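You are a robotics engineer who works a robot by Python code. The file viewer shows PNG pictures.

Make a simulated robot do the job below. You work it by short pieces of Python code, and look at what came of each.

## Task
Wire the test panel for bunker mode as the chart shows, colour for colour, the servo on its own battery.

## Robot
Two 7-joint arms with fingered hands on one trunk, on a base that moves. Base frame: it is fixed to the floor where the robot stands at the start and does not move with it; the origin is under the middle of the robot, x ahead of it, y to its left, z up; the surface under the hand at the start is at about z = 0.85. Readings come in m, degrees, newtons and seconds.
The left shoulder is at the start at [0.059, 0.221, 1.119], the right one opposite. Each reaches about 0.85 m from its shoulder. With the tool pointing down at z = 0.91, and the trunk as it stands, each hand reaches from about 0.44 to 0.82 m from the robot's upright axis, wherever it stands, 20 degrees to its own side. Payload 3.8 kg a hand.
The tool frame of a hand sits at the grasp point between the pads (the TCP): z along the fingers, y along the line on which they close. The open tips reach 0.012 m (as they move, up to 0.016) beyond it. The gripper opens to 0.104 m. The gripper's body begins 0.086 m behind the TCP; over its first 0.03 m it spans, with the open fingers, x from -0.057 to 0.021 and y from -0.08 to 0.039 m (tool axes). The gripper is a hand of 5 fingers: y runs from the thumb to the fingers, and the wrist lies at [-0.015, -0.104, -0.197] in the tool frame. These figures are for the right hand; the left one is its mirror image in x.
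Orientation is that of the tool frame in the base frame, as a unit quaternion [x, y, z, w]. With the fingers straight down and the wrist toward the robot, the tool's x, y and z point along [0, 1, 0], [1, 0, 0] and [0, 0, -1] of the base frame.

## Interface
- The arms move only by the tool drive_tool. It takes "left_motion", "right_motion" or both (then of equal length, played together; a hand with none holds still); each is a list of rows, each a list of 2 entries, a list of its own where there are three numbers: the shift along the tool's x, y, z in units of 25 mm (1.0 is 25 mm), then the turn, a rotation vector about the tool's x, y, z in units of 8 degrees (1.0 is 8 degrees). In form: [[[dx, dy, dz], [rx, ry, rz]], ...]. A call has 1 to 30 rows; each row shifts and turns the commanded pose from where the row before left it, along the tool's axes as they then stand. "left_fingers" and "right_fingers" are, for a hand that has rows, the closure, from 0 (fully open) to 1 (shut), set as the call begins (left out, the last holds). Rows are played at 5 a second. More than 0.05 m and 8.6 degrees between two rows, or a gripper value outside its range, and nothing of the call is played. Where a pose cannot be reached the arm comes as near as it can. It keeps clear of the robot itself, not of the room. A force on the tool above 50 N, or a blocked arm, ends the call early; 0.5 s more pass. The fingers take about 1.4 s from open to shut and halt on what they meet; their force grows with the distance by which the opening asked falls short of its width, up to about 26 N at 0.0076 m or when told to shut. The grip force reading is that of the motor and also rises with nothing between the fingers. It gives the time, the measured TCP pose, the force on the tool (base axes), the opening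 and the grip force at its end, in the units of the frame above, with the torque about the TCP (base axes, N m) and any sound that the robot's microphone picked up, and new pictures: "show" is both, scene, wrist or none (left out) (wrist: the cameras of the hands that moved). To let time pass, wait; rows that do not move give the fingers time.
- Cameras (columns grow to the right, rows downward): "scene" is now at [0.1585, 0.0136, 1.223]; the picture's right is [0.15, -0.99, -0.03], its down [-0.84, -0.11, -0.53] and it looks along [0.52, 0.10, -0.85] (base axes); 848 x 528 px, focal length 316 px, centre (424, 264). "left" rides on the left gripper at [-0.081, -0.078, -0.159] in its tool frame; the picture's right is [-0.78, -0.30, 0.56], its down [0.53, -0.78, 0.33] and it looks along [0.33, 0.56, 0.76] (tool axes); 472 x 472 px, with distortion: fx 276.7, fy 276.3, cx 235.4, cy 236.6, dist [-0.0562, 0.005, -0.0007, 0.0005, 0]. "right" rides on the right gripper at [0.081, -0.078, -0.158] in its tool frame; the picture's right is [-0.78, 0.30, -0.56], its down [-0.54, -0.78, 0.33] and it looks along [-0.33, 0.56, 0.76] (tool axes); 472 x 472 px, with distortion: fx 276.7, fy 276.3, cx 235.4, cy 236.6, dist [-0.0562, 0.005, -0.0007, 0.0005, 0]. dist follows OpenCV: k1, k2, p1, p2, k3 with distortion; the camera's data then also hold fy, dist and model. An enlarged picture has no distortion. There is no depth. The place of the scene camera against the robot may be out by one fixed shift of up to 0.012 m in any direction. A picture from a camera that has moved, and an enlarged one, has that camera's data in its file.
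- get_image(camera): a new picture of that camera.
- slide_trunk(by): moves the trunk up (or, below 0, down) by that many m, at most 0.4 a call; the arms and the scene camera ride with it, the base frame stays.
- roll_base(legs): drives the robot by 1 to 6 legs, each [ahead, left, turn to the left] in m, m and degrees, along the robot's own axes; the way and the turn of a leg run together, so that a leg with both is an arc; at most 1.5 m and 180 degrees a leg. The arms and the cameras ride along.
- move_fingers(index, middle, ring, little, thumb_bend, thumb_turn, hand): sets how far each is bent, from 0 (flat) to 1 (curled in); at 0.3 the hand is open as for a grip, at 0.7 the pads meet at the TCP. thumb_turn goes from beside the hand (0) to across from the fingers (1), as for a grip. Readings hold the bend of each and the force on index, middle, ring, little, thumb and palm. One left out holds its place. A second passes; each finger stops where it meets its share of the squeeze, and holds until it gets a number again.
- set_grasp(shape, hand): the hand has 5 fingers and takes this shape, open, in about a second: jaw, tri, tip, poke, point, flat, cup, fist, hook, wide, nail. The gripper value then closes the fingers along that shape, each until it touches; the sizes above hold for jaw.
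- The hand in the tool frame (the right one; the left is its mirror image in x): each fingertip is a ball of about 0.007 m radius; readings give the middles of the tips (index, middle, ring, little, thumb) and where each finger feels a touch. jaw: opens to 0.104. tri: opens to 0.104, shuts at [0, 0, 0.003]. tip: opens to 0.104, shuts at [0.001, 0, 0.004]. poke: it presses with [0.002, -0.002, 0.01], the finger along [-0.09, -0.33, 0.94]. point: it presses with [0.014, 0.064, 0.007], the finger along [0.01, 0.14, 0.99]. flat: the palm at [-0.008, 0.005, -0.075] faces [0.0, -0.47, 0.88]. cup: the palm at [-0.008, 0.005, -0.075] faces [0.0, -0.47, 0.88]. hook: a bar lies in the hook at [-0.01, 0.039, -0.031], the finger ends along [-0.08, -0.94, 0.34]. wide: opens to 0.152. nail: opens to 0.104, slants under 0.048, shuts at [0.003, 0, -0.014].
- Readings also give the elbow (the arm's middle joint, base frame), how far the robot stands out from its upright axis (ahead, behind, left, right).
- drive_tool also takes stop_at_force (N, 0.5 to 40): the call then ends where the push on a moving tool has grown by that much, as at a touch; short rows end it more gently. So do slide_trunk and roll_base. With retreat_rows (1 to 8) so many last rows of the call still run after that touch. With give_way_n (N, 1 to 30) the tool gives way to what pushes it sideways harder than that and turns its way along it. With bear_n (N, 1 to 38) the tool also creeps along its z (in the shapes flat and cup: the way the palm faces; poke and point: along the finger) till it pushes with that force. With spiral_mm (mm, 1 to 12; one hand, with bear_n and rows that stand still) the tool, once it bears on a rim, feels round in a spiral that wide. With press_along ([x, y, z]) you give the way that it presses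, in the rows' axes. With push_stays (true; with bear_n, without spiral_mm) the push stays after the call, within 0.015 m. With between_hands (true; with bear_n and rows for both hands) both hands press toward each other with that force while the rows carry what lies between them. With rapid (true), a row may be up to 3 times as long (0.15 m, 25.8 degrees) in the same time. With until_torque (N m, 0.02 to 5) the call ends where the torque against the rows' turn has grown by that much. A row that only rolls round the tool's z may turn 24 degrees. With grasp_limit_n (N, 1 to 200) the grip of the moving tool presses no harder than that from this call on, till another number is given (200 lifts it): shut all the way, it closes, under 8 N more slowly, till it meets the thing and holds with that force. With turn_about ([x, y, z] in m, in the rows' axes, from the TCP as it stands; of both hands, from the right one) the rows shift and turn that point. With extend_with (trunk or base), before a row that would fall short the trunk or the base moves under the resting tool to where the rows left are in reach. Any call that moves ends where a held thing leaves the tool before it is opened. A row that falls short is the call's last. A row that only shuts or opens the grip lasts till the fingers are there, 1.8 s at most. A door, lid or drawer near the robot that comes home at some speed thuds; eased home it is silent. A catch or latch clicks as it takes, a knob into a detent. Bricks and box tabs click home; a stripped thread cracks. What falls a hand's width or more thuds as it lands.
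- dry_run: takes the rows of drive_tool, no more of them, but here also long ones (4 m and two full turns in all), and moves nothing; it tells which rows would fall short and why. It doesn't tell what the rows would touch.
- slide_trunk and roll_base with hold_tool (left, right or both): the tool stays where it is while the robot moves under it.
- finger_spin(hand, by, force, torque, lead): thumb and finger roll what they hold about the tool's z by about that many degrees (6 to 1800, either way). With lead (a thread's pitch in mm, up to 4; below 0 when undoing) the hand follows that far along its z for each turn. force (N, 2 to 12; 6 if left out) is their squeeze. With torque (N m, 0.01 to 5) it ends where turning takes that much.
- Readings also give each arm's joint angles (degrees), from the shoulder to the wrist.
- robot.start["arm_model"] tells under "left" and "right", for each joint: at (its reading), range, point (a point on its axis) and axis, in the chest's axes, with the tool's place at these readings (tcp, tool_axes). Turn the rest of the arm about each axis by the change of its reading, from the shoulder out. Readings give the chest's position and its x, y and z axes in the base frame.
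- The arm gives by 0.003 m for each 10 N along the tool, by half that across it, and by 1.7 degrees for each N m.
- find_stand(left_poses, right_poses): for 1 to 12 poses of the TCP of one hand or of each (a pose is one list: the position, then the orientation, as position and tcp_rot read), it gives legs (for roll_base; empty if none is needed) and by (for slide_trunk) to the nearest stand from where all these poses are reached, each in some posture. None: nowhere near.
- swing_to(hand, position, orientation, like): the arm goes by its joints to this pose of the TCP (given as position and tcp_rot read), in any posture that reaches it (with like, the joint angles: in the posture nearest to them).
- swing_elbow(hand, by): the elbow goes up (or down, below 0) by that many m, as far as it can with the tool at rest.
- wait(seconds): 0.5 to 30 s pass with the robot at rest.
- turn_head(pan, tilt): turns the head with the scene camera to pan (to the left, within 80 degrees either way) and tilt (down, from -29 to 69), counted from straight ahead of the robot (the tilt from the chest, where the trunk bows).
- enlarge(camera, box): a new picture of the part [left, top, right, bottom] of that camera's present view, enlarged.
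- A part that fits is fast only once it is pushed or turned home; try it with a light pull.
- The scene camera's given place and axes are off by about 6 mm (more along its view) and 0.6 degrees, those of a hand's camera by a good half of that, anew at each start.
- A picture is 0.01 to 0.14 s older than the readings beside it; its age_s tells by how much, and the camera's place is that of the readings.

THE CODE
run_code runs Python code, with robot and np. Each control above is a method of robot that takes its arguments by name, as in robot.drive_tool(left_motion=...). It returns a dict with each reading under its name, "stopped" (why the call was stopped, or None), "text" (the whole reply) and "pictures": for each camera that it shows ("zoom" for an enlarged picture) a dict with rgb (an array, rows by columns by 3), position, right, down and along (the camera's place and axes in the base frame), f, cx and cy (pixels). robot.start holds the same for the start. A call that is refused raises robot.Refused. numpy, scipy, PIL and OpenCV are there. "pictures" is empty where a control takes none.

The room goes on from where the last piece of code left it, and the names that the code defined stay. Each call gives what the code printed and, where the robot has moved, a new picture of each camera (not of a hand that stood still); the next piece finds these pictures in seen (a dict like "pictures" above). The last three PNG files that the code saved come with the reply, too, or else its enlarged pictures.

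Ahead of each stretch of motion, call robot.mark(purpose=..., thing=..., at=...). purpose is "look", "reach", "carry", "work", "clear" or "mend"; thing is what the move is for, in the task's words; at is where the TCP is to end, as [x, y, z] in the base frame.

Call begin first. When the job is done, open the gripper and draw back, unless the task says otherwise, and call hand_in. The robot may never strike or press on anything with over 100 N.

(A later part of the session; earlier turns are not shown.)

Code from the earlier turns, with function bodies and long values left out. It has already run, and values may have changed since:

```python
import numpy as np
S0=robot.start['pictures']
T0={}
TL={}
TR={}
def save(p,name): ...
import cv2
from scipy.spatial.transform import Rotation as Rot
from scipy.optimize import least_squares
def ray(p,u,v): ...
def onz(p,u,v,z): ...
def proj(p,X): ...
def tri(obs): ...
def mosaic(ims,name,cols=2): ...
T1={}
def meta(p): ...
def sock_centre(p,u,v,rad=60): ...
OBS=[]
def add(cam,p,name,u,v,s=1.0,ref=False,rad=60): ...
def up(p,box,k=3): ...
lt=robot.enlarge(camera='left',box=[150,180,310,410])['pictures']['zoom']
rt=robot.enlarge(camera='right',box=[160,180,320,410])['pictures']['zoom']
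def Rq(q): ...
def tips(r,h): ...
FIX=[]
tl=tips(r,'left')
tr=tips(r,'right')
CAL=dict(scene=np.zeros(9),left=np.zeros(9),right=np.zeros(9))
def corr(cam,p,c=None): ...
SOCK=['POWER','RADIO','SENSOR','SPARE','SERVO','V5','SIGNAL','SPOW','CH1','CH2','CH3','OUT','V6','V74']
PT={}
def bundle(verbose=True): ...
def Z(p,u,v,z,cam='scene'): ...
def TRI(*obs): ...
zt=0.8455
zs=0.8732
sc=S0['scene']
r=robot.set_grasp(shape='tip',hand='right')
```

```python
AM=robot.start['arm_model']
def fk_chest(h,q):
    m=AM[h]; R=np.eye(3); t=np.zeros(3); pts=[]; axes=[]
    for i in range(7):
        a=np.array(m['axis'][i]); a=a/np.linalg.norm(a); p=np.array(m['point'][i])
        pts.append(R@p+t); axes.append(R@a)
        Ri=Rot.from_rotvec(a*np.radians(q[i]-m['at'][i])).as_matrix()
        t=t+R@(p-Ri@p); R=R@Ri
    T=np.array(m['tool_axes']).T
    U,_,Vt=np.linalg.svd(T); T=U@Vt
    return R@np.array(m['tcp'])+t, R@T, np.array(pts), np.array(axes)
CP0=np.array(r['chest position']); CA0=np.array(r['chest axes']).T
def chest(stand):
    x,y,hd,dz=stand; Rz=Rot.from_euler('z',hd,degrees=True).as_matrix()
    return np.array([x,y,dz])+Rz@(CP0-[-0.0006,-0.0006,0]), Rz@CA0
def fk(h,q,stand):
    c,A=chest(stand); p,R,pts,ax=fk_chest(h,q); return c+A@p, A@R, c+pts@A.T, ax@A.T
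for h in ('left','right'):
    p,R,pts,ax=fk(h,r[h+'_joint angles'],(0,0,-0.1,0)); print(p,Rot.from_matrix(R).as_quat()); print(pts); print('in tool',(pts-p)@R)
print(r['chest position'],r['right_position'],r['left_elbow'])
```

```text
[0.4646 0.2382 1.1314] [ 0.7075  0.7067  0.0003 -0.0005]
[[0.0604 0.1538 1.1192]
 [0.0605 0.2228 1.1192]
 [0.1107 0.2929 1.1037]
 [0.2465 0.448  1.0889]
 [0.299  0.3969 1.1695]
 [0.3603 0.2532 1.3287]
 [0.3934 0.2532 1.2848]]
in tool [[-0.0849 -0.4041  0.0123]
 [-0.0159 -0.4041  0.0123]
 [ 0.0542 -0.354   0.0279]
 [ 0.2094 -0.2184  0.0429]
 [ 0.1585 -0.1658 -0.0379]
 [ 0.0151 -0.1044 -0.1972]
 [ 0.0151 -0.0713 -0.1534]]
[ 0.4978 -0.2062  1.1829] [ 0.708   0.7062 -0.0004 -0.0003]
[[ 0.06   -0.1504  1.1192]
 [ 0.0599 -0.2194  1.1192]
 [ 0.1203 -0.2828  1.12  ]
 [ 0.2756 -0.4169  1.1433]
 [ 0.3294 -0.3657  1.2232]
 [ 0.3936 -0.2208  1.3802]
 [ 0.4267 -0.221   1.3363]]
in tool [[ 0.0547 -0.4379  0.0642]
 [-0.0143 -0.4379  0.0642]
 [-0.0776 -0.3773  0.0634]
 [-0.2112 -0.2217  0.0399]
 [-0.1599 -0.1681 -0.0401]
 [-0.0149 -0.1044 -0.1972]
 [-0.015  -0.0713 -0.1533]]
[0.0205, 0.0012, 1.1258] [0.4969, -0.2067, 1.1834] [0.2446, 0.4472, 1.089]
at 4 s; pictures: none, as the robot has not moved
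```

```python
R0=np.array([[0,1,0],[1,0,0],[0,0,-1.]]).T
def Rl(lean,yaw=0,pitch=0):
    return Rot.from_euler('z',yaw,degrees=True).as_matrix()@Rot.from_euler('y',pitch,degrees=True).as_matrix()@Rot.from_euler('x',-lean,degrees=True).as_matrix()@R0
RNG=np.array(AM['left']['range'])
def ik(h,p,R,stand,q0,iters=60,null=0.0):
    q=np.array(q0,float)
    for it in range(iters):
        pp,RR,pts,ax=fk(h,q,stand)
        e=np.concatenate([p-pp,0.3*Rot.from_matrix(R@RR.T).as_rotvec()])
        J=np.vstack([np.cross(ax,pp-pts).T,0.3*ax.T])
        Ji=J.T@np.linalg.inv(J@J.T+1e-4*np.eye(6))
        dq=Ji@e
        if null and it<iters-8:
            mid=RNG.mean(1); hw=(RNG[:,1]-RNG[:,0])/2; s=(q-mid)/hw
            dq+=(np.eye(7)-np.linalg.pinv(J)@J)@(-null*s**5)
        m=np.abs(dq).max(); dq*=min(1,0.3/max(m,1e-9))
        q=np.clip(q+np.degrees(dq),RNG[:,0],RNG[:,1])
        if not null and np.linalg.norm(e)<1e-5: break
    pp,RR,pts,ax=fk(h,q,stand)
    return q,np.linalg.norm(p-pp)+0.3*np.linalg.norm(Rot.from_matrix(R@RR.T).as_rotvec()),pts
def marg(q): return float(np.minimum(q-RNG[:,0],RNG[:,1]-q).min())
qA=np.array([50,40,-20,95,60,-80,45.]); qB=np.array([50,40,-20,95,-120,80,-135.])
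def rep(h,nm,p,lean,stand,seeds=(qA,qB),yaw=0):
    for q0 in seeds:
        q,e,pts=ik(h,np.array(p),Rl(lean,yaw),stand,q0,null=0.5,iters=50)
        print(h[0],nm,lean,stand,'err %.3f'%e,'m %.0f'%marg(q),np.round(q).astype(int),'elb',np.round(pts[3],2))
for st in [(0,0,0,0),(-0.08,0,0,0.0)]:
    rep('left','YL',(0.407,0.084,0.853),-48,st); rep('left','WL',(0.673,0.098,0.853),-48,st)
    rep('right','YR',(0.43,-0.246,0.853),50,st); rep('right','WR',(0.707,-0.231,0.853),50,st)
    rep('right','YRup',(0.43,-0.18,0.95),-40,st)
for st in [(0,0.2,0,0),(0,0.15,15,0.0)]:
    rep('left','SPOW',(0.617,0.2535,0.887),42,st); rep('left','POWER',(0.511,0.4515,0.887),42,st)
    rep('right','V6',(0.439,0.265,0.887),-40,st); rep('right','CH2',(0.61,0.545,0.887),-40,st); rep('right','V74',(0.434,0.483,0.887),-40,st)
```

```text
l YL -48 (0, 0, 0, 0) err 0.000 m 13 [ 121    0 -126  114   72 -102   95] elb [0.34 0.2  1.21]
l YL -48 (0, 0, 0, 0) err 0.000 m 17 [ 124   -3 -128  114 -106   98  -84] elb [0.33 0.19 1.22]
l WL -48 (0, 0, 0, 0) err 0.000 m 23 [ 81   0 -80  51  12 -92  34] elb [0.34 0.19 1.03]
l WL -48 (0, 0, 0, 0) err 0.000 m 20 [ 101   -3 -120   51 -128   82 -130] elb [0.35 0.18 1.11]
r YR 50 (0, 0, 0, 0) err 0.040 m 0 [  45   44  -61  130   -8 -115   30] elb [ 0.2  -0.41  0.94]
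r YR 50 (0, 0, 0, 0) err 0.000 m 10 [ 122   33 -137  130 -134  101  -96] elb [ 0.3  -0.36  1.19]
r WR 50 (0, 0, 0, 0) err 0.000 m 31 [ 76  15 -69  58   4 -84  24] elb [ 0.33 -0.27  1.01]
r WR 50 (0, 0, 0, 0) err 0.000 m 25 [ 103   13 -122   58 -132   74 -134] elb [ 0.35 -0.26  1.12]
r YRup -40 (0, 0, 0, 0) err 0.000 m 7 [ -4  63  16 137  75 -57  50] elb [ 0.06 -0.48  0.99]
r YRup -40 (0, 0, 0, 0) err 0.000 m 7 [ -15   75   23  137 -100   46 -127] elb [ 0.06 -0.5   1.05]
l YL -48 (-0.08, 0, 0, 0.0) err 0.000 m 13 [ 112    6 -122  101   59 -102   80] elb [0.27 0.23 1.17]
l YL -48 (-0.08, 0, 0, 0.0) err 0.000 m 18 [ 118    2 -127  101 -115   97  -97] elb [0.26 0.21 1.19]
l WL -48 (-0.08, 0, 0, 0.0) err 0.036 m 3 [ 87 -20 -74   8   9 -68  27] elb [0.24 0.1  1.07]
l WL -48 (-0.08, 0, 0, 0.0) err 0.035 m 4 [  90  -19 -117    9 -128   67 -149] elb [0.24 0.1  1.06]
r YR 50 (-0.08, 0, 0, 0.0) err 0.000 m 5 [  74   44  -84  115   13 -110   44] elb [ 0.19 -0.4   1.02]
r YR 50 (-0.08, 0, 0, 0.0) err 0.000 m 17 [ 116   34 -130  115 -137   95 -109] elb [ 0.23 -0.36  1.17]
r WR 50 (-0.08, 0, 0, 0.0) err 0.031 m 0 [ 88 -11 -70   2   6 -56  20] elb [ 0.26 -0.14  1.07]
r WR 50 (-0.08, 0, 0, 0.0) err 0.030 m 0 [  88  -10 -117    2 -127   56 -159] elb [ 0.25 -0.14  1.05]
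r YRup -40 (-0.08, 0, 0, 0.0) err 0.000 m 23 [ 29  63 -13 121  76 -57  48] elb [ 0.05 -0.48  1.  ]
r YRup -40 (-0.08, 0, 0, 0.0) err 0.000 m 23 [  47   76  -38  121  -97   43 -129] elb [ 0.05 -0.5   1.06]
l SPOW 42 (0, 0.2, 0, 0) err 0.000 m 49 [ 50  33 -38  95  55 -55  50] elb [0.24 0.57 0.94]
l SPOW 42 (0, 0.2, 0, 0) err 0.000 m 49 [  82   47  -82   95 -111   33 -113] elb [0.27 0.62 1.05]
l POWER 42 (0, 0.2, 0, 0) err 0.000 m 32 [ 11  56   2 112  82 -56  27] elb [0.09 0.67 0.96]
l POWER 42 (0, 0.2, 0, 0) err 0.000 m 20 [  13   71   -8  112  -87   42 -152] elb [0.09 0.7  1.02]
r V6 -40 (0, 0.2, 0, 0) err 0.000 m 15 [ 39  30 -50 129  24 -70  81] elb [ 0.21 -0.15  0.9 ]
r V6 -40 (0, 0.2, 0, 0) err 0.000 m 12 [  70   42  -79  129 -152   59  -74] elb [ 0.27 -0.2   1.01]
r CH2 -40 (0, 0.2, 0, 0) err 0.131 m 0 [ 86 -23 -81  26  50 -36  80] elb [0.31 0.12 1.06]
r CH2 -40 (0, 0.2, 0, 0) err 0.127 m 0 [  90  -23  -96   26 -115   33  -96] elb [0.31 0.12 1.07]
r V74 -40 (0, 0.2, 0, 0) err 0.000 m 19 [ 61  -4 -74  95  14 -71 102] elb [0.29 0.03 0.94]
r V74 -40 (0, 0.2, 0, 0) err 0.000 m 19 [ 102   -4 -106   95 -145   55  -42] elb [0.35 0.03 1.12]
l SPOW 42 (0, 0.15, 15, 0.0) err 0.000 m 43 [ 63  20 -50  77  66 -52  36] elb [0.21 0.52 0.97]
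l SPOW 42 (0, 0.15, 15, 0.0) err 0.000 m 35 [  84   28  -82   77  -93   34 -137] elb [0.23 0.56 1.05]
l POWER 42 (0, 0.15, 15, 0.0) err 0.000 m 51 [ 43  44 -25  93  84 -62  17] elb [0.09 0.61 0.95]
l POWER 42 (0, 0.15, 15, 0.0) err 0.000 m 9 [  51   53  -40   93  -86   53 -163] elb [0.08 0.63 0.99]
r V6 -40 (0, 0.15, 15, 0.0) err 0.000 m 9 [ 28  33 -40 135  14 -76  87] elb [ 0.25 -0.16  0.88]
r V6 -40 (0, 0.15, 15, 0.0) err 0.000 m 6 [  73   52  -83  135 -158   65  -59] elb [ 0.35 -0.2   1.03]
r CH2 -40 (0, 0.15, 15, 0.0) err 0.000 m 9 [ 83 -14 -76  38  36 -43  93] elb [0.35 0.12 1.05]
r CH2 -40 (0, 0.15, 15, 0.0) err 0.000 m 9 [  94  -14 -101   38 -123   36  -77] elb [0.35 0.12 1.09]
r V74 -40 (0, 0.15, 15, 0.0) err 0.000 m 24 [ 57   1 -66  97   6 -77 103] elb [0.32 0.03 0.93]
r V74 -40 (0, 0.15, 15, 0.0) err 0.000 m 20 [ 106    3 -110   97 -144   60  -33] elb [0.39 0.04 1.14]
at 4 s; pictures: none, as the robot has not moved
```

```python
import time
_M={}
for h in ('left','right'):
    m=AM[h]; a=np.array(m['axis']); a/=np.linalg.norm(a,axis=1)[:,None]
    K=np.array([[[0,-v[2],v[1]],[v[2],0,-v[0]],[-v[1],v[0],0]] for v in a]); T=np.array(m['tool_axes']).T; U,_,Vt=np.linalg.svd(T)
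    _M[h]=(a,np.array(m['point']),K,K@K,np.array(m['at']),np.array(m['tcp']),U@Vt)
def fkb(h,Q):
    a,P,K,K2,at,tcp,T=_M[h]; N=len(Q); th=np.radians(Q-at)
    R=np.tile(np.eye(3),(N,1,1)); t=np.zeros((N,3)); pts=np.zeros((N,7,3)); ax=np.zeros((N,7,3))
    for i in range(7):
        pts[:,i]=R@P[i]+t; ax[:,i]=R@a[i]
        Ri=np.eye(3)+np.sin(th[:,i])[:,None,None]*K[i]+(1-np.cos(th[:,i]))[:,None,None]*K2[i]
        t=t+np.einsum('nij,nj->ni',R,P[i]-Ri@P[i]); R=R@Ri
    return R@tcp+t,R@T,pts,ax
def ikb(h,P,Rs,q0,iters=70,null=0.5):
    Q=np.tile(np.array(q0,float),(len(P),1)); mid=RNG.mean(1); hw=(RNG[:,1]-RNG[:,0])/2
    for it in range(iters):
        pp,RR,pts,ax=fkb(h,Q)
        e=np.concatenate([P-pp,0.3*Rot.from_matrix(Rs@RR.transpose(0,2,1)).as_rotvec()],1)
        J=np.concatenate([np.cross(ax,pp[:,None]-pts),0.3*ax],2).transpose(0,2,1)
        Ji=J.transpose(0,2,1)@np.linalg.inv(J@J.transpose(0,2,1)+1e-4*np.eye(6))
        dq=np.einsum('nij,nj->ni',Ji,e)
        if it<iters-10: dq+=np.einsum('nij,nj->ni',np.eye(7)-Ji@J,-null*((Q-mid)/hw)**7)
        dq*=np.minimum(1,0.3/np.maximum(np.abs(dq).max(1),1e-9))[:,None]
        Q=np.clip(Q+np.degrees(dq),RNG[:,0],RNG[:,1])
    return Q,np.linalg.norm(e,axis=1),pts
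def margins(h,p,R,stands):
    CA=[chest(s) for s in stands]
    P=np.array([A.T@(np.array(p)-c) for c,A in CA]); Rs=np.array([A.T@R for c,A in CA])
    Q,e,pts=ikb(h,P,Rs,[70,35,-60,95,50,-80,45] if h=='left' else [90,35,-90,95,-125,70,-110])
    m=np.minimum(Q-RNG[:,0],RNG[:,1]-Q); m[:,3]=np.minimum(Q[:,3]-20,144-Q[:,3])
    return np.where(e<0.002,m.min(1),-1)
PLUG=dict(YL=(0.407,0.084),RL=(0.459,0.093),PL=(0.53,0.11),OL=(0.609,0.082),WL=(0.673,0.098),YR=(0.43,-0.246),RR=(0.483,-0.237),PR=(0.537,-0.221),OR=(0.647,-0.247),WR=(0.707,-0.231))
JOB=dict(Y=('SPOW','V6'),O=('SIGNAL','SERVO'),P=('SENSOR','OUT'),W=('RADIO','CH2'),R=('POWER','V74'))
xs=[-0.15,-0.1,-0.05,0,0.05,0.1]; ys=[-0.05,0,0.05,0.1,0.15,0.2,0.25,0.3]
t0=time.time()
for dz in (0,0.06):
  st=[(x,y,0,dz) for x in xs for y in ys]
  for c,(sl,sr) in JOB.items():
    a=np.minimum.reduce([margins('left',PLUG[c+'L']+(0.853,),Rl(-48),st),margins('right',PLUG[c+'R']+(0.853,),Rl(50),st),margins('right',(PLUG[c+'R'][0],-0.17,0.93),Rl(-40),st)])
    b=np.minimum.reduce([margins('left',PT[sl]+[0,0,.014],Rl(42),st),margins('right',PT[sr]+[0,0,.014],Rl(-40),st),margins('right',PT[sr]+[0,0,.08],Rl(-40),st)])
    print(c,dz,'pick | insert; cols y',ys)
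    for i,x in enumerate(xs): print('%5.2f'%x,' '.join('%3d'%v for v in a.reshape(6,-1)[i]),'|',' '.join('%3d'%v for v in b.reshape(6,-1)[i]))
print(time.time()-t0)
```

```text
Y 0 pick | insert; cols y [-0.05, 0, 0.05, 0.1, 0.15, 0.2, 0.25, 0.3]
-0.15  16  15  14  11   1  -1  -1  -1 |  -1  -1  -5   9  13  13   9  -8
-0.10  14  15  14  11   3  -1  -1  -1 |  10  21  24  22  22  24  29  27
-0.05  14  15  13   8   2  -1  -1  -1 |  12  22  19  17  16  18  18  16
 0.00   4   6  10   4  -1  -1  -1  -1 |  12  19  16  13  11  12   8   6
 0.05  -1  -1   1  -1  -1  -1  -1  -1 |  10  18  15  10   7   3  -1  -1
 0.10  -1  -1  -1  -1  -1  -1  -1  -1 |   7  15  15  10   2  -1  -1  -1
O 0 pick | insert; cols y [-0.05, 0, 0.05, 0.1, 0.15, 0.2, 0.25, 0.3]
-0.15  -1  -1  -1  -1  -1  -1  -1  -1 |  -1  -1  -1   4  12  14  13   7
-0.10   4  -8  -1  -1  -1  -1  -1  -1 |  -1  -1  11  22  32  35  37  38
-0.05  22  20  10  -1  -1  -1  -1  -1 |  -1   5  16  26  26  26  27  31
 0.00  18  17  16   7  -1  -1  -1  -1 |  -1   8  18  22  20  19  20  24
 0.05  16  15  14  11   0  -1  -1  -1 |  -1   9  19  18  15  14  14  14
 0.10  14  15  13  11   3  -1  -1  -1 |   0   9  17  16  12  10   9   5
P 0 pick | insert; cols y [-0.05, 0, 0.05, 0.1, 0.15, 0.2, 0.25, 0.3]
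-0.15  25  22  12  -1  -1  -1  -1  -1 |  -7  -1  -1  -1  -1  -1  -1  -1
-0.10  20  19  18  11  -1  -1  -1  -1 |  -1  -1  -1  -1  -1  -8  20  30
-0.05  17  16  16  14   5  -1  -1  -1 |  -1  -1  -1  -1  11  23  33  35
 0.00  14  15  15  13   5  -1  -1  -1 |  -1  -1  -1   8  20  27  24  23
 0.05  13  15  14  12   2  -1  -1  -1 |  -1  -1   2  14  21  17  14  13
 0.10   5   8  12   9   1  -1  -1  -1 |  -1  -1   6  16  12   7   4   3
W 0 pick | insert; cols y [-0.05, 0, 0.05, 0.1, 0.15, 0.2, 0.25, 0.3]
-0.15  -1  -1  -1  -1  -1  -1  -1  -1 |  -1  -1  -1  -1  -1  -1  -1  -1
-0.10  -1  -1  -1  -1  -1  -1  -1  -1 |  -1  -1  -1  -1  -1  -1  -1  -1
-0.05  -1  -1  -1  -1  -1  -1  -1  -1 |  -1  -1  -1  -1  -1  -1  -1  12
 0.00  24  18   9  -1  -1  -1  -1  -1 |  -1  -1  -1  -1  -1  -1   8  20
 0.05  19  18  18   9  -1  -1  -1  -1 |  -1  -1  -1  -1  -1   2  13  13
 0.10  16  16  15  13   3  -1  -1  -1 |  -1  -1  -1  -1  -1   6   6   3
R 0 pick | insert; cols y [-0.05, 0, 0.05, 0.1, 0.15, 0.2, 0.25, 0.3]
-0.15  18  18  16  10  -1  -1  -1  -1 |  -1  -1  -1  -1   2  14  25  29
-0.10  16  16  15  13   3  -1  -1  -1 |  -2  -1  -1  -1   7  17  24  22
-0.05  14  15  14  12   4  -1  -1  -1 |  -1  -1  -1  -1   9  18  20  17
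 0.00  14  15  14  10   2  -1  -1  -1 |  -1  -1  -1  -1   9  18  17  13
 0.05   5   7  11   6  -1  -1  -1  -1 |  -1  -1  -1  -1   7  15  16  12
 0.10  -1  -1   2   0  -1  -1  -1  -1 |  -1  -1  -1  -1   4  12   8   4
Y 0.06 pick | insert; cols y [-0.05, 0, 0.05, 0.1, 0.15, 0.2, 0.25, 0.3]
-0.15  15  15  14  11  -1  -1  -1  -1 |  -1  -1  -1  -1  -7  -7  -1  -1
-0.10  13  13  12   8   3  -1  -1  -1 |   7  19  15  13  14  16  21  28
-0.05  12  13  11   4  -1  -1  -1  -1 |  10  13  10   7   7   9  14  18
 0.00   8  10  10   0  -1  -1  -1  -1 |  10  11   6   3   1   3   8   8
 0.05  -1   1   5  -1  -1  -1  -1  -1 |   9   9   5   0  -1  -1   1  -1
 0.10  -1  -1  -1  -1  -1  -1  -1  -1 |   6   9   6   0  -1  -1  -1  -1
O 0.06 pick | insert; cols y [-0.05, 0, 0.05, 0.1, 0.15, 0.2, 0.25, 0.3]
-0.15  -1  -1  -1  -1  -1  -1  -1  -1 |  -1  -1  -1  -1  -9  -1  -8  -1
-0.10  -1  -5  -1  -1  -1  -1  -1  -1 |  -1  -1   8  20  28  27  29  33
-0.05  24  14   0  -1  -1  -1  -1  -1 |  -1   2  14  20  18  17  19  24
 0.00  19  18  14   2  -1  -1  -1  -1 |  -1   7  17  13  11  10  12  16
 0.05  15  15  14  10  -1  -1  -1  -1 |  -1   8  13   9   6   4   5   9
 0.10  13  13  12   9   3  -1  -1  -1 |  -1   7  11   7   2  -1  -1   2
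P 0.06 pick | insert; cols y [-0.05, 0, 0.05, 0.1, 0.15, 0.2, 0.25, 0.3]
-0.15  25  17  -9  -1  -1  -1  -1  -1 |  -1  -1  -1  -1  -1  -1  -1  -1
-0.10  22  21  15   6  -1  -1  -1  -1 |  -1  -1  -1  -1  -1  -3   9  23
-0.05  17  16  15  11   2  -1  -1  -1 |  -1  -1  -1  -1   6  20  30  39
 0.00  14  14  13  11   5  -1  -1  -1 |  -1  -1  -1   5  17  28  28  28
 0.05  12  13  12   8  -1  -1  -1  -1 |  -1  -1  -1  12  21  18  18  18
 0.10   9  11  11   5  -1  -1  -1  -1 |  -1  -1   4  15  14  11  10   8
W 0.06 pick | insert; cols y [-0.05, 0, 0.05, 0.1, 0.15, 0.2, 0.25, 0.3]
-0.15  -1  -1  -1  -1  -1  -1  -1  -1 |  -1  -8  -1  -1  -1  -1  -1  -1
-0.10  -1  -1  -1  -1  -1  -1  -1  -1 |  -1  -1  -1  -1  -1  -1  -1  -1
-0.05  -9  -1  -1  -4  -2  -1  -1  -1 |  -1  -1  -1  -1  -1  -1  -1   7
 0.00  21  12  -1  -1  -1  -1  -1  -1 |  -1  -1  -1  -1  -1  -1   5  18
 0.05  20  20  13   4  -1  -1  -1  -1 |  -1  -1  -1  -1  -1  -1  12  18
 0.10  16  16  15   9  -1  -1  -1  -1 |  -1  -1  -1  -1  -1   4  11   9
R 0.06 pick | insert; cols y [-0.05, 0, 0.05, 0.1, 0.15, 0.2, 0.25, 0.3]
-0.15  19  18  16   6  -1  -1  -1  -1 |  -1  -1  -1  -1  -1  12  23  21
-0.10  15  15  14  11   0  -1  -1  -1 |  -1  -1  -1  -1   5  16  16  13
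-0.05  13  13  12   9   4  -1  -1  -1 |  -1  -1  -1  -1   7  14  11   7
 0.00  12  13  12   6  -1  -1  -1  -1 |  -1  -1  -1  -1   7  12   8   4
 0.05   8  10  11   1  -1  -1  -1  -1 |  -1  -1  -1  -1   6  10   7   2
 0.10  -1   1   6  -1  -1  -1  -1  -1 |  -1  -1  -1  -1   3  10   7   2
7.810611963272095
at 4 s; pictures: none, as the robot has not moved
```

```python
from scipy.spatial.transform import Slerp
from scipy.interpolate import PchipInterpolator, CubicSpline
ST={'r':r}
def upd(x):
    ST['r']=x
    if x.get('stopped'): print('STOPPED:',x['stopped'])
    return x
def pose(h): r=ST['r']; return np.array(r[h+'_position']),Rq(r[h+'_tcp_rot'])
def lean_of(R):
    e=Rot.from_matrix(R@R0.T).as_euler('ZYX',degrees=True); return np.round([-e[2],e[0],e[1]],1)  # lean,yaw,pitch
def show(hs=('left','right')):
    r=ST['r']
    for h in hs:
        p,R=pose(h); print(h[0],p,'lean,yaw,pitch',lean_of(R),'F',r[h+'_ft_force'],'w',r[h+'_gripper_width'],'g',r[h+'_finger_force'],'q',np.round(r[h+'_joint angles']).astype(int),'elb',r[h+'_elbow'])
    print('t',r['clock'],'base',r['robot x, y, heading'],'chest',r['chest position'],[l for l in r['text'].split('\n') if ('sound' in l or 'heard' in l or 'short' in l)])
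def path(start,wps,n=None,v=0.035,w=6.5,ease=True):
    P=np.array([start[0]]+[x[0] for x in wps]); Rs=[start[1]]+[x[1] for x in wps]
    rv=np.array([Rot.from_matrix(R@Rs[0].T).as_rotvec() for R in Rs])
    d=[max(np.linalg.norm(P[i+1]-P[i])/v,np.degrees(np.linalg.norm(Rot.from_matrix(Rs[i+1]@Rs[i].T).as_rotvec()))/w,0.3) for i in range(len(wps))]
    s=np.concatenate([[0],np.cumsum(d)]); f=PchipInterpolator(s,np.hstack([P,rv])) if len(wps)>1 else (lambda t:np.hstack([P,rv])[0]+np.outer(t/s[-1],np.diff(np.hstack([P,rv]),axis=0)[0]))
    if n is None: n=int(np.ceil(s[-1]))+(2 if ease else 0)
    wt=np.ones(n)
    if ease and n>=4: wt[[0,-1]]=0.35; wt[[1,-2]]=0.75
    t=np.cumsum(wt)/wt.sum()*s[-1]; Y=f(np.minimum(t,s[-1]))
    return [(y[:3],Rot.from_rotvec(y[3:]).as_matrix()@Rs[0]) for y in Y]
def rows_of(start,poses):
    p,R=start; out=[]
    for p2,R2 in poses:
        out.append([(R.T@(p2-p)/0.025).tolist(),(np.degrees(Rot.from_matrix(R.T@R2).as_rotvec())/8).tolist()]); p,R=p2,R2
    return out
def plan(left=None,right=None,n=None,**kw):
    W={h:x for h,x in (('left',left),('right',right)) if x}
    if n is None: n=max(len(path(pose(h),x,**kw)) for h,x in W.items())
    return {h+'_motion':rows_of(pose(h),path(pose(h),x,n=n,**kw)) for h,x in W.items()}
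def dry(m):
    d=robot.dry_run(**m); print(len(list(m.values())[0]),'rows:',d['text'][:900]); return d
A=lambda *a: np.array(a,float)
robot.mark(purpose='reach',thing='yellow cable',at=[0.43,-0.246,0.90])
upd(robot.roll_base(legs=[[-0.07,0.02,0]])); show()
upd(robot.turn_head(pan=0,tilt=42))
m=plan(right=[(A(0.43,-0.24,0.905),Rl(50,3))],left=[(A(0.42,0.17,0.99),Rl(-20))]); d=dry(m); print(d.keys())
```

```text
l [0.3954 0.2584 1.1306] lean,yaw,pitch [0.1 0.2 0.1] F [0.3, 0.5, -0.2] w 0.0977 g 0.1 q [  83   53  -29  119   69 -114   45] elb [0.1743, 0.4675, 1.0857]
r [ 0.4307 -0.1867  1.1809] lean,yaw,pitch [-0.   0.2  0.2] F [-0.4, 0.1, 0.1] w 0.1039 g 0.0 q [ 101   46  -43  105 -110  113 -135] elb [0.2102, -0.3953, 1.1437]
t 6.0 base [-0.0714, 0.0182, -0.1] chest [-0.0466, 0.0189, 1.1264] []
11 rows: every row is in reach
left fingertips at the last pose, as now bent (base frame): [[0.477, 0.172, 0.989], [0.415, 0.164, 1.038], [0.412, 0.176, 1.051], [0.41, 0.184, 1.061], [0.359, 0.172, 0.989]]
right fingertips at the last pose, as now bent (base frame): [[0.487, -0.238, 0.904], [0.423, -0.21, 0.943], [0.421, -0.214, 0.961], [0.42, -0.216, 0.974], [0.369, -0.245, 0.905]]
dict_keys(['stopped', 'text', 'every row is in reach', 'left fingertips at the last pose, as now bent (base frame)', 'right fingertips at the last pose, as now bent (base frame)', 'pictures'])
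at 8 s; pictures: scene, right, left
```

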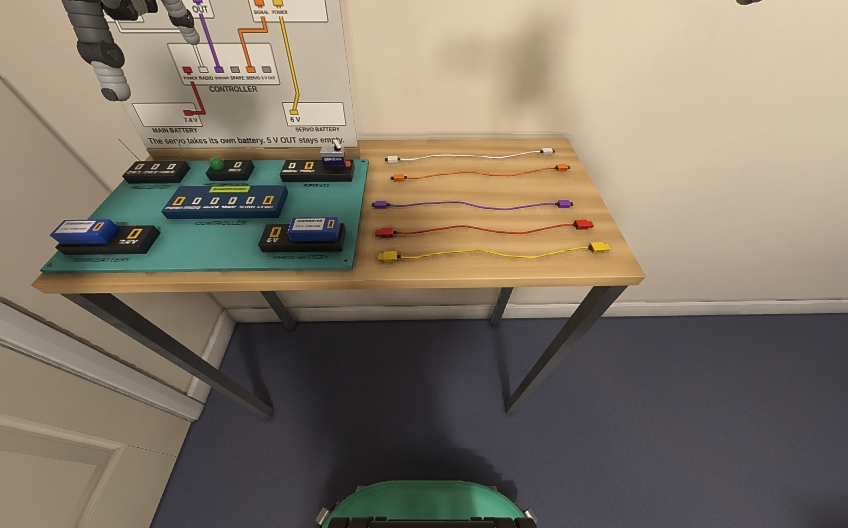

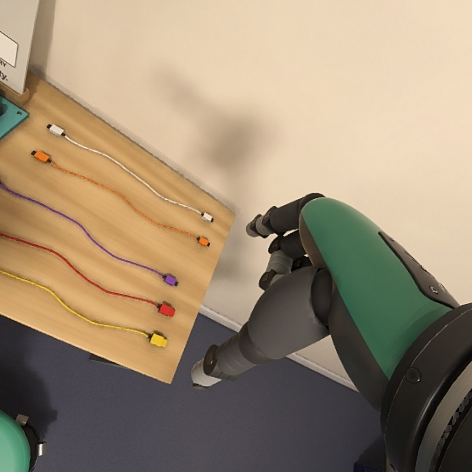

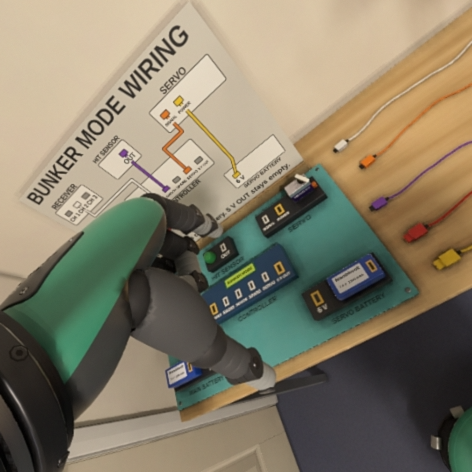

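```python
def cur(cam):
    return robot.get_image(camera=cam)['pictures'][cam]
def zoom(cam,X,half=40,base=None):
    p=base or cur(cam); u,v=proj(corr(cam,p),X)[0]; H,W=p['rgb'].shape[:2]; hw=half*W/H
    u=np.clip(u,hw,W-hw); v=np.clip(v,half,H-half)
    return robot.enlarge(camera=cam,box=[int(u-hw),int(v-half),int(u+hw),int(v+half)])['pictures']['zoom']
def find_sock(cam,z,n,tol=0.004):
    q=corr(cam,z); X=PT[n]; big=n in ('POWER','V5','SPOW','V6','V74')
    a,b=(0.010,0.007) if big else (0.00825,0.00535)
    c,s=np.cos(np.radians(1.45)),np.sin(np.radians(1.45)); ex=A(c,s,0); ey=A(-s,c,0)
    # rectify at 0.1 mm/px
    g=np.arange(-160,161)*1e-4; GX,GY=np.meshgrid(g,g,indexing='ij')
    uv=proj(q,(X+GX[...,None]*ex+GY[...,None]*ey).reshape(-1,3)).reshape(321,321,2).astype(np.float32)
    H,W=z['rgb'].shape[:2]
    if not(0<uv[160,160,0]<W and 0<uv[160,160,1]<H): return None
    im=cv2.remap(z['rgb'],uv[...,0],uv[...,1],cv2.INTER_CUBIC).astype(np.float32); gr=im[...,0]*.6+im[...,1]*.4
    ia,ib=(0.0069,0.0031) if big else (0.0048,0.0019)
    t=np.arange(-115,116)*1e-4; TX,TY=np.meshgrid(t,t[25:-25],indexing='ij')
    sm=lambda d:np.clip(d/2e-4+.5,0,1)
    T=(sm(a-abs(TX))*sm(b-abs(TY))-sm(ia-abs(TX))*sm(ib-abs(TY))).astype(np.float32)
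    m=cv2.matchTemplate(gr,T,cv2.TM_CCOEFF_NORMED); i,j=np.unravel_index(m.argmax(),m.shape)
    d=((i+115-160)*ex+(j+90-160)*ey)*1e-4
    return proj(q,X+d)[0],float(m.max()),d
VIEW={'n':0,'stand':1}
OB2=[(c,p,n,u,v,s,0,(c,tuple(np.round(p['position'],4)))) for c,p,n,u,v,s in OBS]
def add2(cam,p,n,u,v,s=0.7): OB2.append((cam,meta(p),n,u,v,s,VIEW['stand'],(cam,tuple(np.round(p['position'],4)))))
def auto(cam,names=SOCK,thr=0.8,half=None):
    base=cur(cam); H,W=base['rgb'].shape[:2]; half=half or H//12; done={}; zs=[]
    for n in names:
        X=PT[n]; qb=corr(cam,base)
        if (X-qb['position'])@qb['along']<0.05: continue
        u,v=proj(qb,X)[0]
        if not(8<u<W-8 and 8<v<H-8): continue
        z=None
        for zz in zs:
            uu=proj(corr(cam,zz),[X+[dx,dy,0] for dx in(-.014,.014) for dy in (-.012,.012)])
            if (uu>0).all() and (uu[:,0]<W).all() and (uu[:,1]<H).all(): z=zz
        if z is None: z=zoom(cam,X,half,base); zs.append(z)
        f=find_sock(cam,z,n)
        if f and f[1]>thr: add2(cam,z,n,*f[0]); done[n]=(round(f[1],2),np.round(f[2][:2]*1000,1).tolist())
    print(cam,done); return zs
STO={0:np.zeros(3)}; VO={}
def corr2(cam,p,c,so,vo):
    R=np.stack([p['right'],p['down'],p['along']],1); U,_,Vt=np.linalg.svd(R); R=U@Vt
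    pos=np.array(p['position'])+R@c[3:6]+c[6:9]+vo[3:]
    Rz=Rot.from_rotvec([0,0,so[2]]).as_matrix()
    R2=Rz@Rot.from_rotvec(vo[:3]).as_matrix()@R@Rot.from_rotvec(c[:3]).as_matrix()
    q=dict(p); q['position']=Rz@pos+[so[0],so[1],0]; q['right'],q['down'],q['along']=R2.T; return q
def bundle2(verbose=True,pv=(0.001,0.0005)):
    from scipy.sparse import lil_matrix
    names=sorted({o[2] for o in OB2}); idx={n:i for i,n in enumerate(names)}
    for n in names:
        if n not in PT: o=[o for o in OB2 if o[2]==n][0]; PT[n]=onz(corr(o[0],o[1]),o[3],o[4],0.86)
    cams=['scene','left','right']; sts=sorted({o[6] for o in OB2}); vws=list(dict.fromkeys(o[7] for o in OB2))
    x0=np.concatenate([CAL[c] for c in cams]+[STO.get(s,np.zeros(3)) for s in sts]+[VO.get(v,np.zeros(6)) for v in vws]+[PT[n] for n in names])
    i1=27+3*len(sts); i2=i1+6*len(vws)
    G={}
    for o in OB2: G.setdefault(o[7],[]).append(o)
    pre={}
    for k,g in G.items():
        d=[]
        for o in g:
            _,dd=ray(o[1],o[3],o[4]); R=np.stack([o[1]['right'],o[1]['down'],o[1]['along']],1); c=np.linalg.solve(R,dd); d.append([c[0]/c[2],c[1]/c[2],np.hypot(o[5]/o[1]['f'],0.0003)])
        pre[k]=(np.array(d),[idx[o[2]] for o in g])
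    row=[idx[n] for n in ['POWER','RADIO','SENSOR','SPARE','SERVO','V5']]
    def res(x,detail=False):
        C={c:x[9*i:9*i+9] for i,c in enumerate(cams)}; S=x[27:i1].reshape(-1,3); V=x[i1:i2].reshape(-1,6); X=x[i2:].reshape(-1,3); out=[]; D=[]
        for j,k in enumerate(vws):
            g=G[k]; q=corr2(g[0][0],g[0][1],C[g[0][0]],S[sts.index(g[0][6])],V[j]); d,ii=pre[k]
            c=(X[ii]-q['position'])@np.stack([q['right'],q['down'],q['along']],1)
            e=(c[:,:2]/c[:,2:]-d[:,:2]); out.append((e/d[:,2:]).ravel())
            if detail: D+=[(j,o[0],o[2],ee*cc[2]*1000) for o,ee,cc in zip(g,e,c)]
        for cam,p,Xf,u,v,s in FIX: out.append((proj(corr(cam,p,C[cam]),Xf)[0]-[u,v])/s)
        out.append(C['scene']/A(*[.007]*3,.004,.004,.006,*[.006]*3))
        for c in cams[1:]: out.append(C[c]/A(*[.005]*3,.003,.003,.004,*[1e-5]*3))
        out.append((S/np.where(np.array(sts)[:,None]==0,1e-5,A(.0015,.0015,.002))).ravel()); out.append((V/A(*[pv[0]]*3,*[pv[1]]*3)).ravel())
        for Gp,s in [([n for n in SOCK if n in idx],.0002),([n for n in names if n.startswith('scr')],.0002),
                  ([n for n in names if n[0]=='b' and n[1] in 'WOP' and len(n)==3],.0004),([n for n in names if n[0]=='b' and n[1] in 'RY' and len(n)==3],.0004)]:
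            z=X[[idx[n] for n in Gp],2]; out.append((z-z.mean())/s)
        for f in EXTRA: out.append(f(X,idx))
        return D if detail else np.concatenate(out)
    s=least_squares(res,x0,x_scale=0.001,loss='soft_l1',f_scale=2,max_nfev=15)
    for i,c in enumerate(cams): CAL[c]=s.x[9*i:9*i+9]
    for i,k in enumerate(sts): STO[k]=s.x[27+3*i:30+3*i]
    for i,k in enumerate(vws): VO[k]=s.x[i1+6*i:i1+6*i+6]
    for n in names: PT[n]=s.x[i2:].reshape(-1,3)[idx[n]]
    if verbose:
        for c in cams: print(c,np.round(np.degrees(CAL[c][:3]),2),np.round(CAL[c][3:]*1000,1))
        print('cost %.0f of %d'%(s.cost,len(s.fun)),'stands',{k:np.round(v*[1000,1000,57.3],2).tolist() for k,v in STO.items()},'pitch %.5f'%(np.linalg.norm(PT['POWER']-PT['V5'])/5),'z',PT['V5'][2])
        print('view offs max',np.round(np.abs(s.x[i1:i2].reshape(-1,6)).max(0)*([57.3]*3+[1000]*3),2),[(j,a,b,np.round(e,1).tolist()) for j,a,b,e in res(s.x,True) if np.linalg.norm(e)>0.6])
EXTRA=[]
auto('scene'); auto('left'); t0=time.time(); bundle2(); print(time.time()-t0)
robot.mark(purpose='reach',thing='yellow cable, right plug',at=[0.43,-0.24,0.905])
upd(robot.drive_tool(**m,left_fingers=0.68,right_fingers=0.68)); show()
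print(ST['r']['right_fingertips'],ST['r']['left_fingertips'])
```

```text
scene {'POWER': (0.91, [0.4, 0.1]), 'RADIO': (0.94, [0.4, 0.0]), 'SENSOR': (0.94, [0.4, 0.0]), 'SPARE': (0.94, [0.4, 0.0]), 'SERVO': (0.94, [0.4, -0.1]), 'V5': (0.9, [0.5, 0.0]), 'SIGNAL': (0.95, [0.4, -0.1]), 'SPOW': (0.9, [0.4, -0.1]), 'CH1': (0.93, [0.4, 0.0]), 'CH2': (0.94, [0.4, 0.0]), 'CH3': (0.94, [0.3, 0.0]), 'OUT': (0.94, [0.4, -0.1]), 'V6': (0.89, [0.4, 0.0]), 'V74': (0.91, [0.4, 0.1])}
left {'POWER': (0.91, [2.7, 1.7]), 'RADIO': (0.97, [2.6, 1.5]), 'SENSOR': (0.97, [2.6, 1.3]), 'SPARE': (0.96, [2.6, 1.1]), 'SERVO': (0.96, [2.6, 0.9]), 'V5': (0.92, [2.6, 0.8]), 'SIGNAL': (0.96, [3.2, 0.8]), 'SPOW': (0.92, [3.2, 0.6]), 'OUT': (0.96, [3.1, 1.4]), 'V6': (0.92, [2.2, 0.6])}
scene [ 0.36  0.17 -0.21] [-3.5  5.4 -6.3  2.6  8.4 -3. ]
left [-0.07 -0.07  0.02] [ 2.5 -4.3 -3.5  0.  -0.   0. ]
right [-0.02 -0.42 -0.24] [-1.3 -2.4 -6.1 -0.   0.   0. ]
cost 16 of 324 stands {0: [0.0, -0.0, -0.0], 1: [-0.79, 0.24, 0.0]} pitch 0.03024 z 0.873261956619318
view offs max [0.03 0.04 0.01 0.31 0.13 0.57] []
6.82681941986084
l [0.4206 0.1717 0.9889] lean,yaw,pitch [-20.   -0.1  -0.1] F [-0.4, -0.1, -0.4] w 0.0325 g 0.0 q [  94   44  -73  122   50 -108   59] elb [0.2199, 0.4253, 1.1035]
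r [ 0.4281 -0.2417  0.9069] lean,yaw,pitch [49.9  2.8  0.1] F [-0.3, -0.3, 0.6] w 0.0327 g 0.0 q [ 104   49 -108  124 -148  105 -127] elb [0.2052, -0.4052, 1.1246]
t 17.2 base [-0.0712, 0.0181, -0.1] chest [-0.0478, 0.0216, 1.125] []
[[0.0011, 0.0242, 0.0046], [-0.0085, -0.0036, -0.0464], [-0.0254, -0.0077, -0.0549], [-0.0371, -0.0078, -0.0613], [0.0003, -0.0252, 0.0039]] [[0.0002, 0.0226, 0.0039], [0.0089, -0.0031, -0.0464], [0.0248, -0.0071, -0.0553], [0.0373, -0.0075, -0.0626], [-0.0009, -0.0243, 0.003]]
at 17 s; pictures: scene, right, left, 057_zoom.png, 058_zoom.png, 059_zoom.png
```

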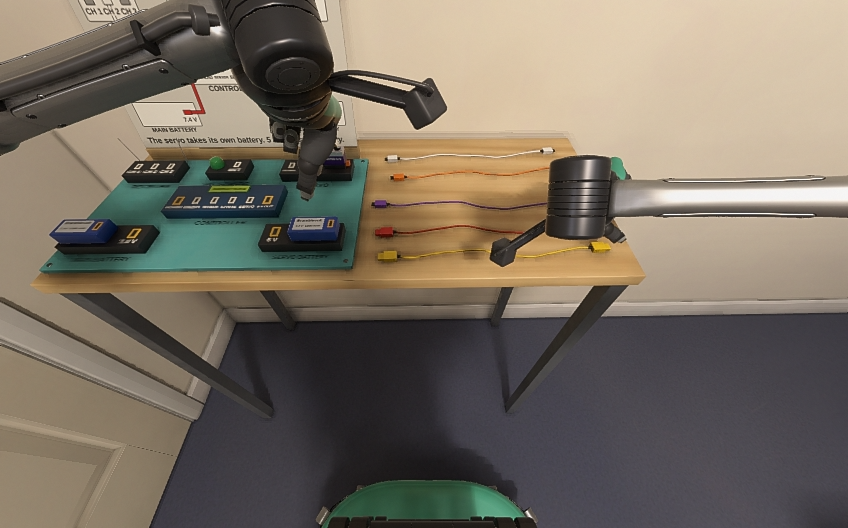

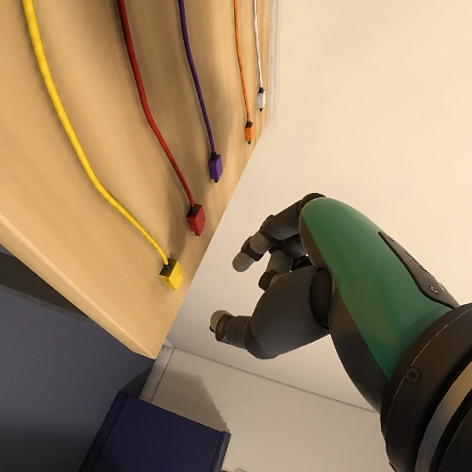

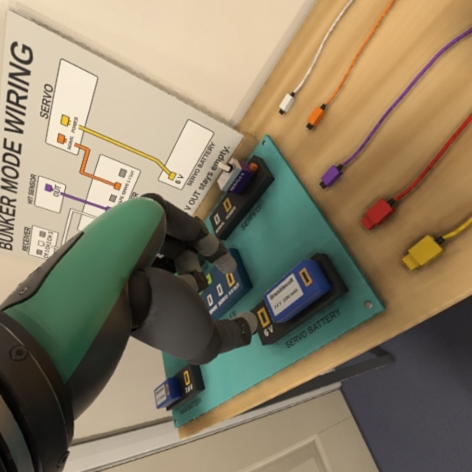

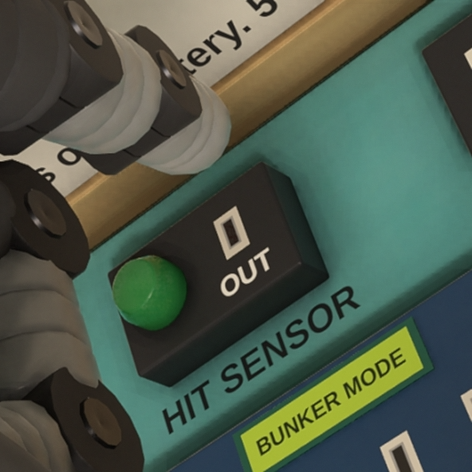

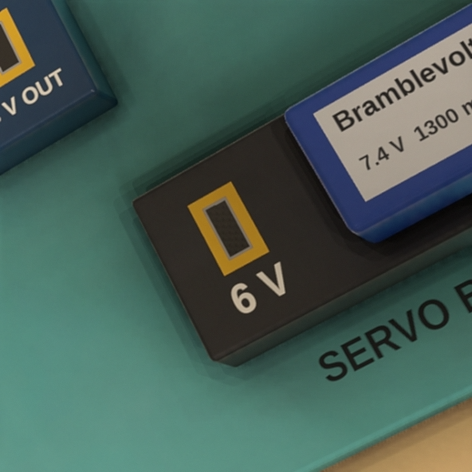

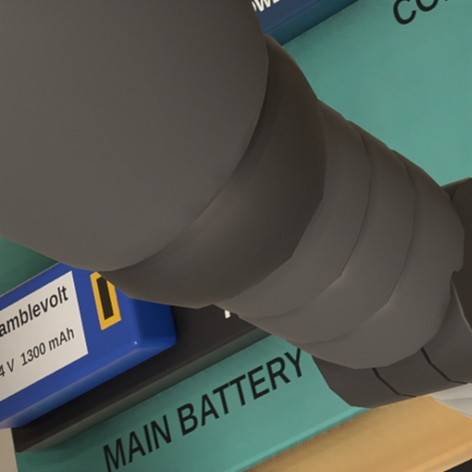

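```python
auto('left',['SIGNAL','SPOW','V6','V74'])
zr=[robot.enlarge(camera='right',box=b)['pictures']['zoom'] for b in ([135,230,215,310],[165,140,265,240],[215,70,295,150])]
zl=[robot.enlarge(camera='left',box=b)['pictures']['zoom'] for b in ([390,205,470,285],[310,145,420,255],[265,70,345,150])]
def mark_pts(cam,z,pts,col=(0,255,0)):
    im=z['rgb'].copy()
    for u,v in proj(corr(cam,z),np.array(pts)):
        if np.isfinite(u) and abs(u)<5000 and abs(v)<5000: cv2.circle(im,(int(round(u*16)),int(round(v*16))),24,col,-1,cv2.LINE_AA,4)
    return im
B=[n for n in PT if n[0]=='b']
mosaic([mark_pts('right',z,[PT[n] for n in B if n[2]=='R']) for z in zr]+[mark_pts('left',z,[PT[n] for n in B if n[2]=='L']) for z in zl],'a.png',3)
for z in zr: print({n:np.round(proj(corr('right',z),PT[n])[0]).tolist() for n in B if n[2]=='R'})
for z in zl: print({n:np.round(proj(corr('left',z),PT[n])[0]).tolist() for n in B if n[2]=='L'})
zc=robot.enlarge(camera='scene',box=[470,150,670,275])['pictures']['zoom']; save(zc,'b.png')
```

```text
left {'SIGNAL': (0.95, [1.1, 1.1]), 'SPOW': (0.9, [1.3, 1.2]), 'V6': (0.91, [1.3, 1.1]), 'V74': (0.9, [0.6, 0.5])}
{'bOR': [649.0, -647.0], 'bPR': [438.0, -460.0], 'bRR': [318.0, -148.0], 'bWR': [723.0, -848.0], 'bYR': [164.0, 185.0]}
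{'bOR': [380.0, -96.0], 'bPR': [210.0, 55.0], 'bRR': [113.0, 305.0], 'bWR': [439.0, -257.0], 'bYR': [-10.0, 574.0]}
{'bOR': [180.0, 296.0], 'bPR': [-25.0, 478.0], 'bRR': [-143.0, 783.0], 'bWR': [252.0, 100.0], 'bYR': [-293.0, 1108.0]}
{'bOL': [-349.0, -539.0], 'bPL': [-258.0, -201.0], 'bRL': [35.0, -12.0], 'bWL': [-520.0, -606.0], 'bYL': [323.0, 203.0]}
{'bOL': [72.0, -161.0], 'bPL': [141.0, 95.0], 'bRL': [363.0, 239.0], 'bWL': [-58.0, -212.0], 'bYL': [582.0, 402.0]}
{'bOL': [355.0, 206.0], 'bPL': [450.0, 557.0], 'bRL': [753.0, 753.0], 'bWL': [177.0, 136.0], 'bYL': [1053.0, 976.0]}
at 17 s; pictures: a.png, b.png
```

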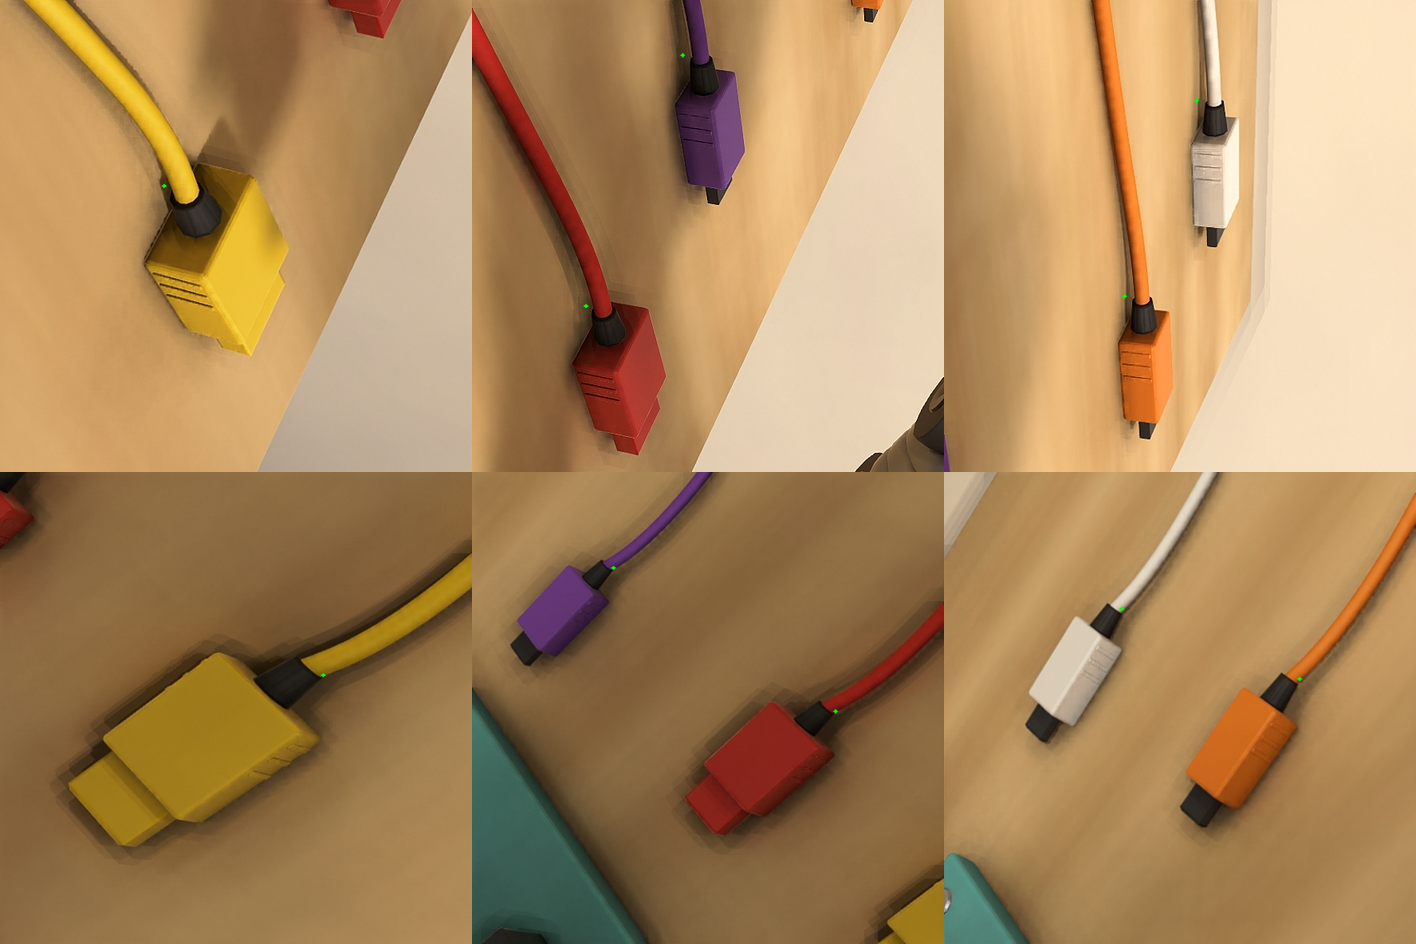

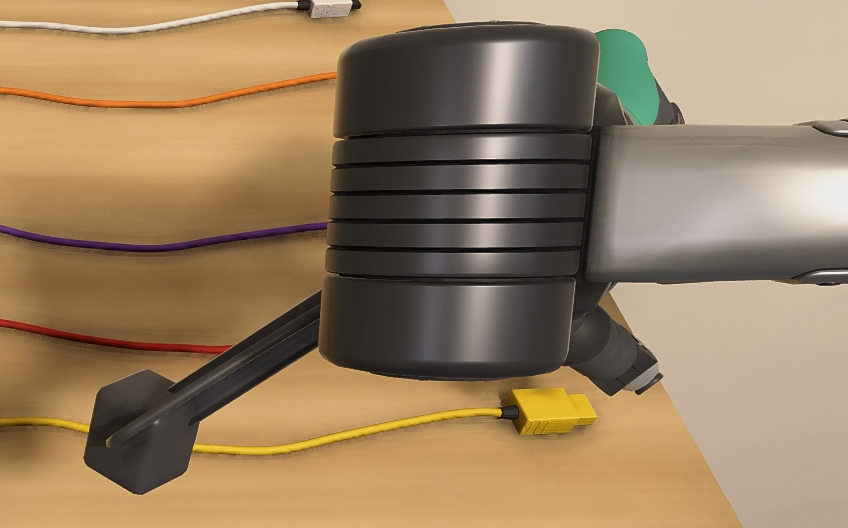

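```python
add2('right',zr[0],'bYR',187,196,2); add2('right',zr[1],'bRR',603-472,314,2); add2('right',zr[1],'bPR',702-472,60,2)
add2('right',zr[2],'bOR',1142-944,301,2); add2('right',zr[2],'bWR',1214-944,104,2)
add2('left',zl[0],'bYL',311,667-472,2); add2('left',zl[1],'bRL',829-472,706-472,2); add2('left',zl[1],'bPL',607-472,565-472,2)
add2('left',zl[2],'bOL',1292-944,677-472,2); add2('left',zl[2],'bWL',1117-944,607-472,2)
add2('scene',zc,'bYR',501,412,1.5)
tl=tips(ST['r'],'left'); tr=tips(ST['r'],'right')
bundle2()
for n in B: print(n,PT[n])
lt2=robot.enlarge(camera='left',box=[200,235,300,350])['pictures']['zoom']
rt2=robot.enlarge(camera='right',box=[185,230,285,345])['pictures']['zoom']
def circ(cam,z,pts,rads):
    im=z['rgb'].copy(); q=corr(cam,z)
    for X,rr in zip(pts,rads):
        d=X-q['position']; d/=np.linalg.norm(d); a=np.cross(d,[.3,.5,.8]); a/=np.linalg.norm(a); b=np.cross(d,a)
        t=np.linspace(0,2*np.pi,40)[:,None]; uv=proj(q,X+rr*(np.cos(t)*a+np.sin(t)*b))
        cv2.polylines(im,[np.round(uv*16).astype(np.int32)],True,(0,255,0),1,cv2.LINE_AA,4)
    return im
mosaic([circ('left',lt2,tl[[0,4]],[.007,.0075]),circ('right',rt2,tr[[0,4]],[.007,.0075])],'a.png')
```

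```text
scene [ 0.37  0.15 -0.19] [-3.8  5.8 -7.3  4.   8.4 -2.8]
left [ 0.02 -0.2   0.07] [ 3.3 -3.9 -4.8  0.  -0.   0. ]
right [-0.13 -0.51 -0.3 ] [-1.6 -3.6 -6.7  0.  -0.  -0. ]
cost 22 of 372 stands {0: [0.0, -0.0, -0.0], 1: [-0.49, 0.29, 0.01]} pitch 0.03012 z 0.8760625073940326
view offs max [0.05 0.05 0.03 0.25 0.19 0.63] []
bOL [0.6103 0.0659 0.8542]
bOR [ 0.6436 -0.2302  0.8542]
bPL [0.5299 0.0944 0.8542]
bPR [ 0.5338 -0.2038  0.8543]
bRL [0.4608 0.0779 0.8544]
bRR [ 0.4801 -0.2198  0.8544]
bWL [0.6723 0.0823 0.8542]
bWR [ 0.7023 -0.2143  0.8542]
bYL [0.4087 0.0687 0.8542]
bYR [ 0.428  -0.2292  0.8543]
at 17 s; pictures: a.png
```

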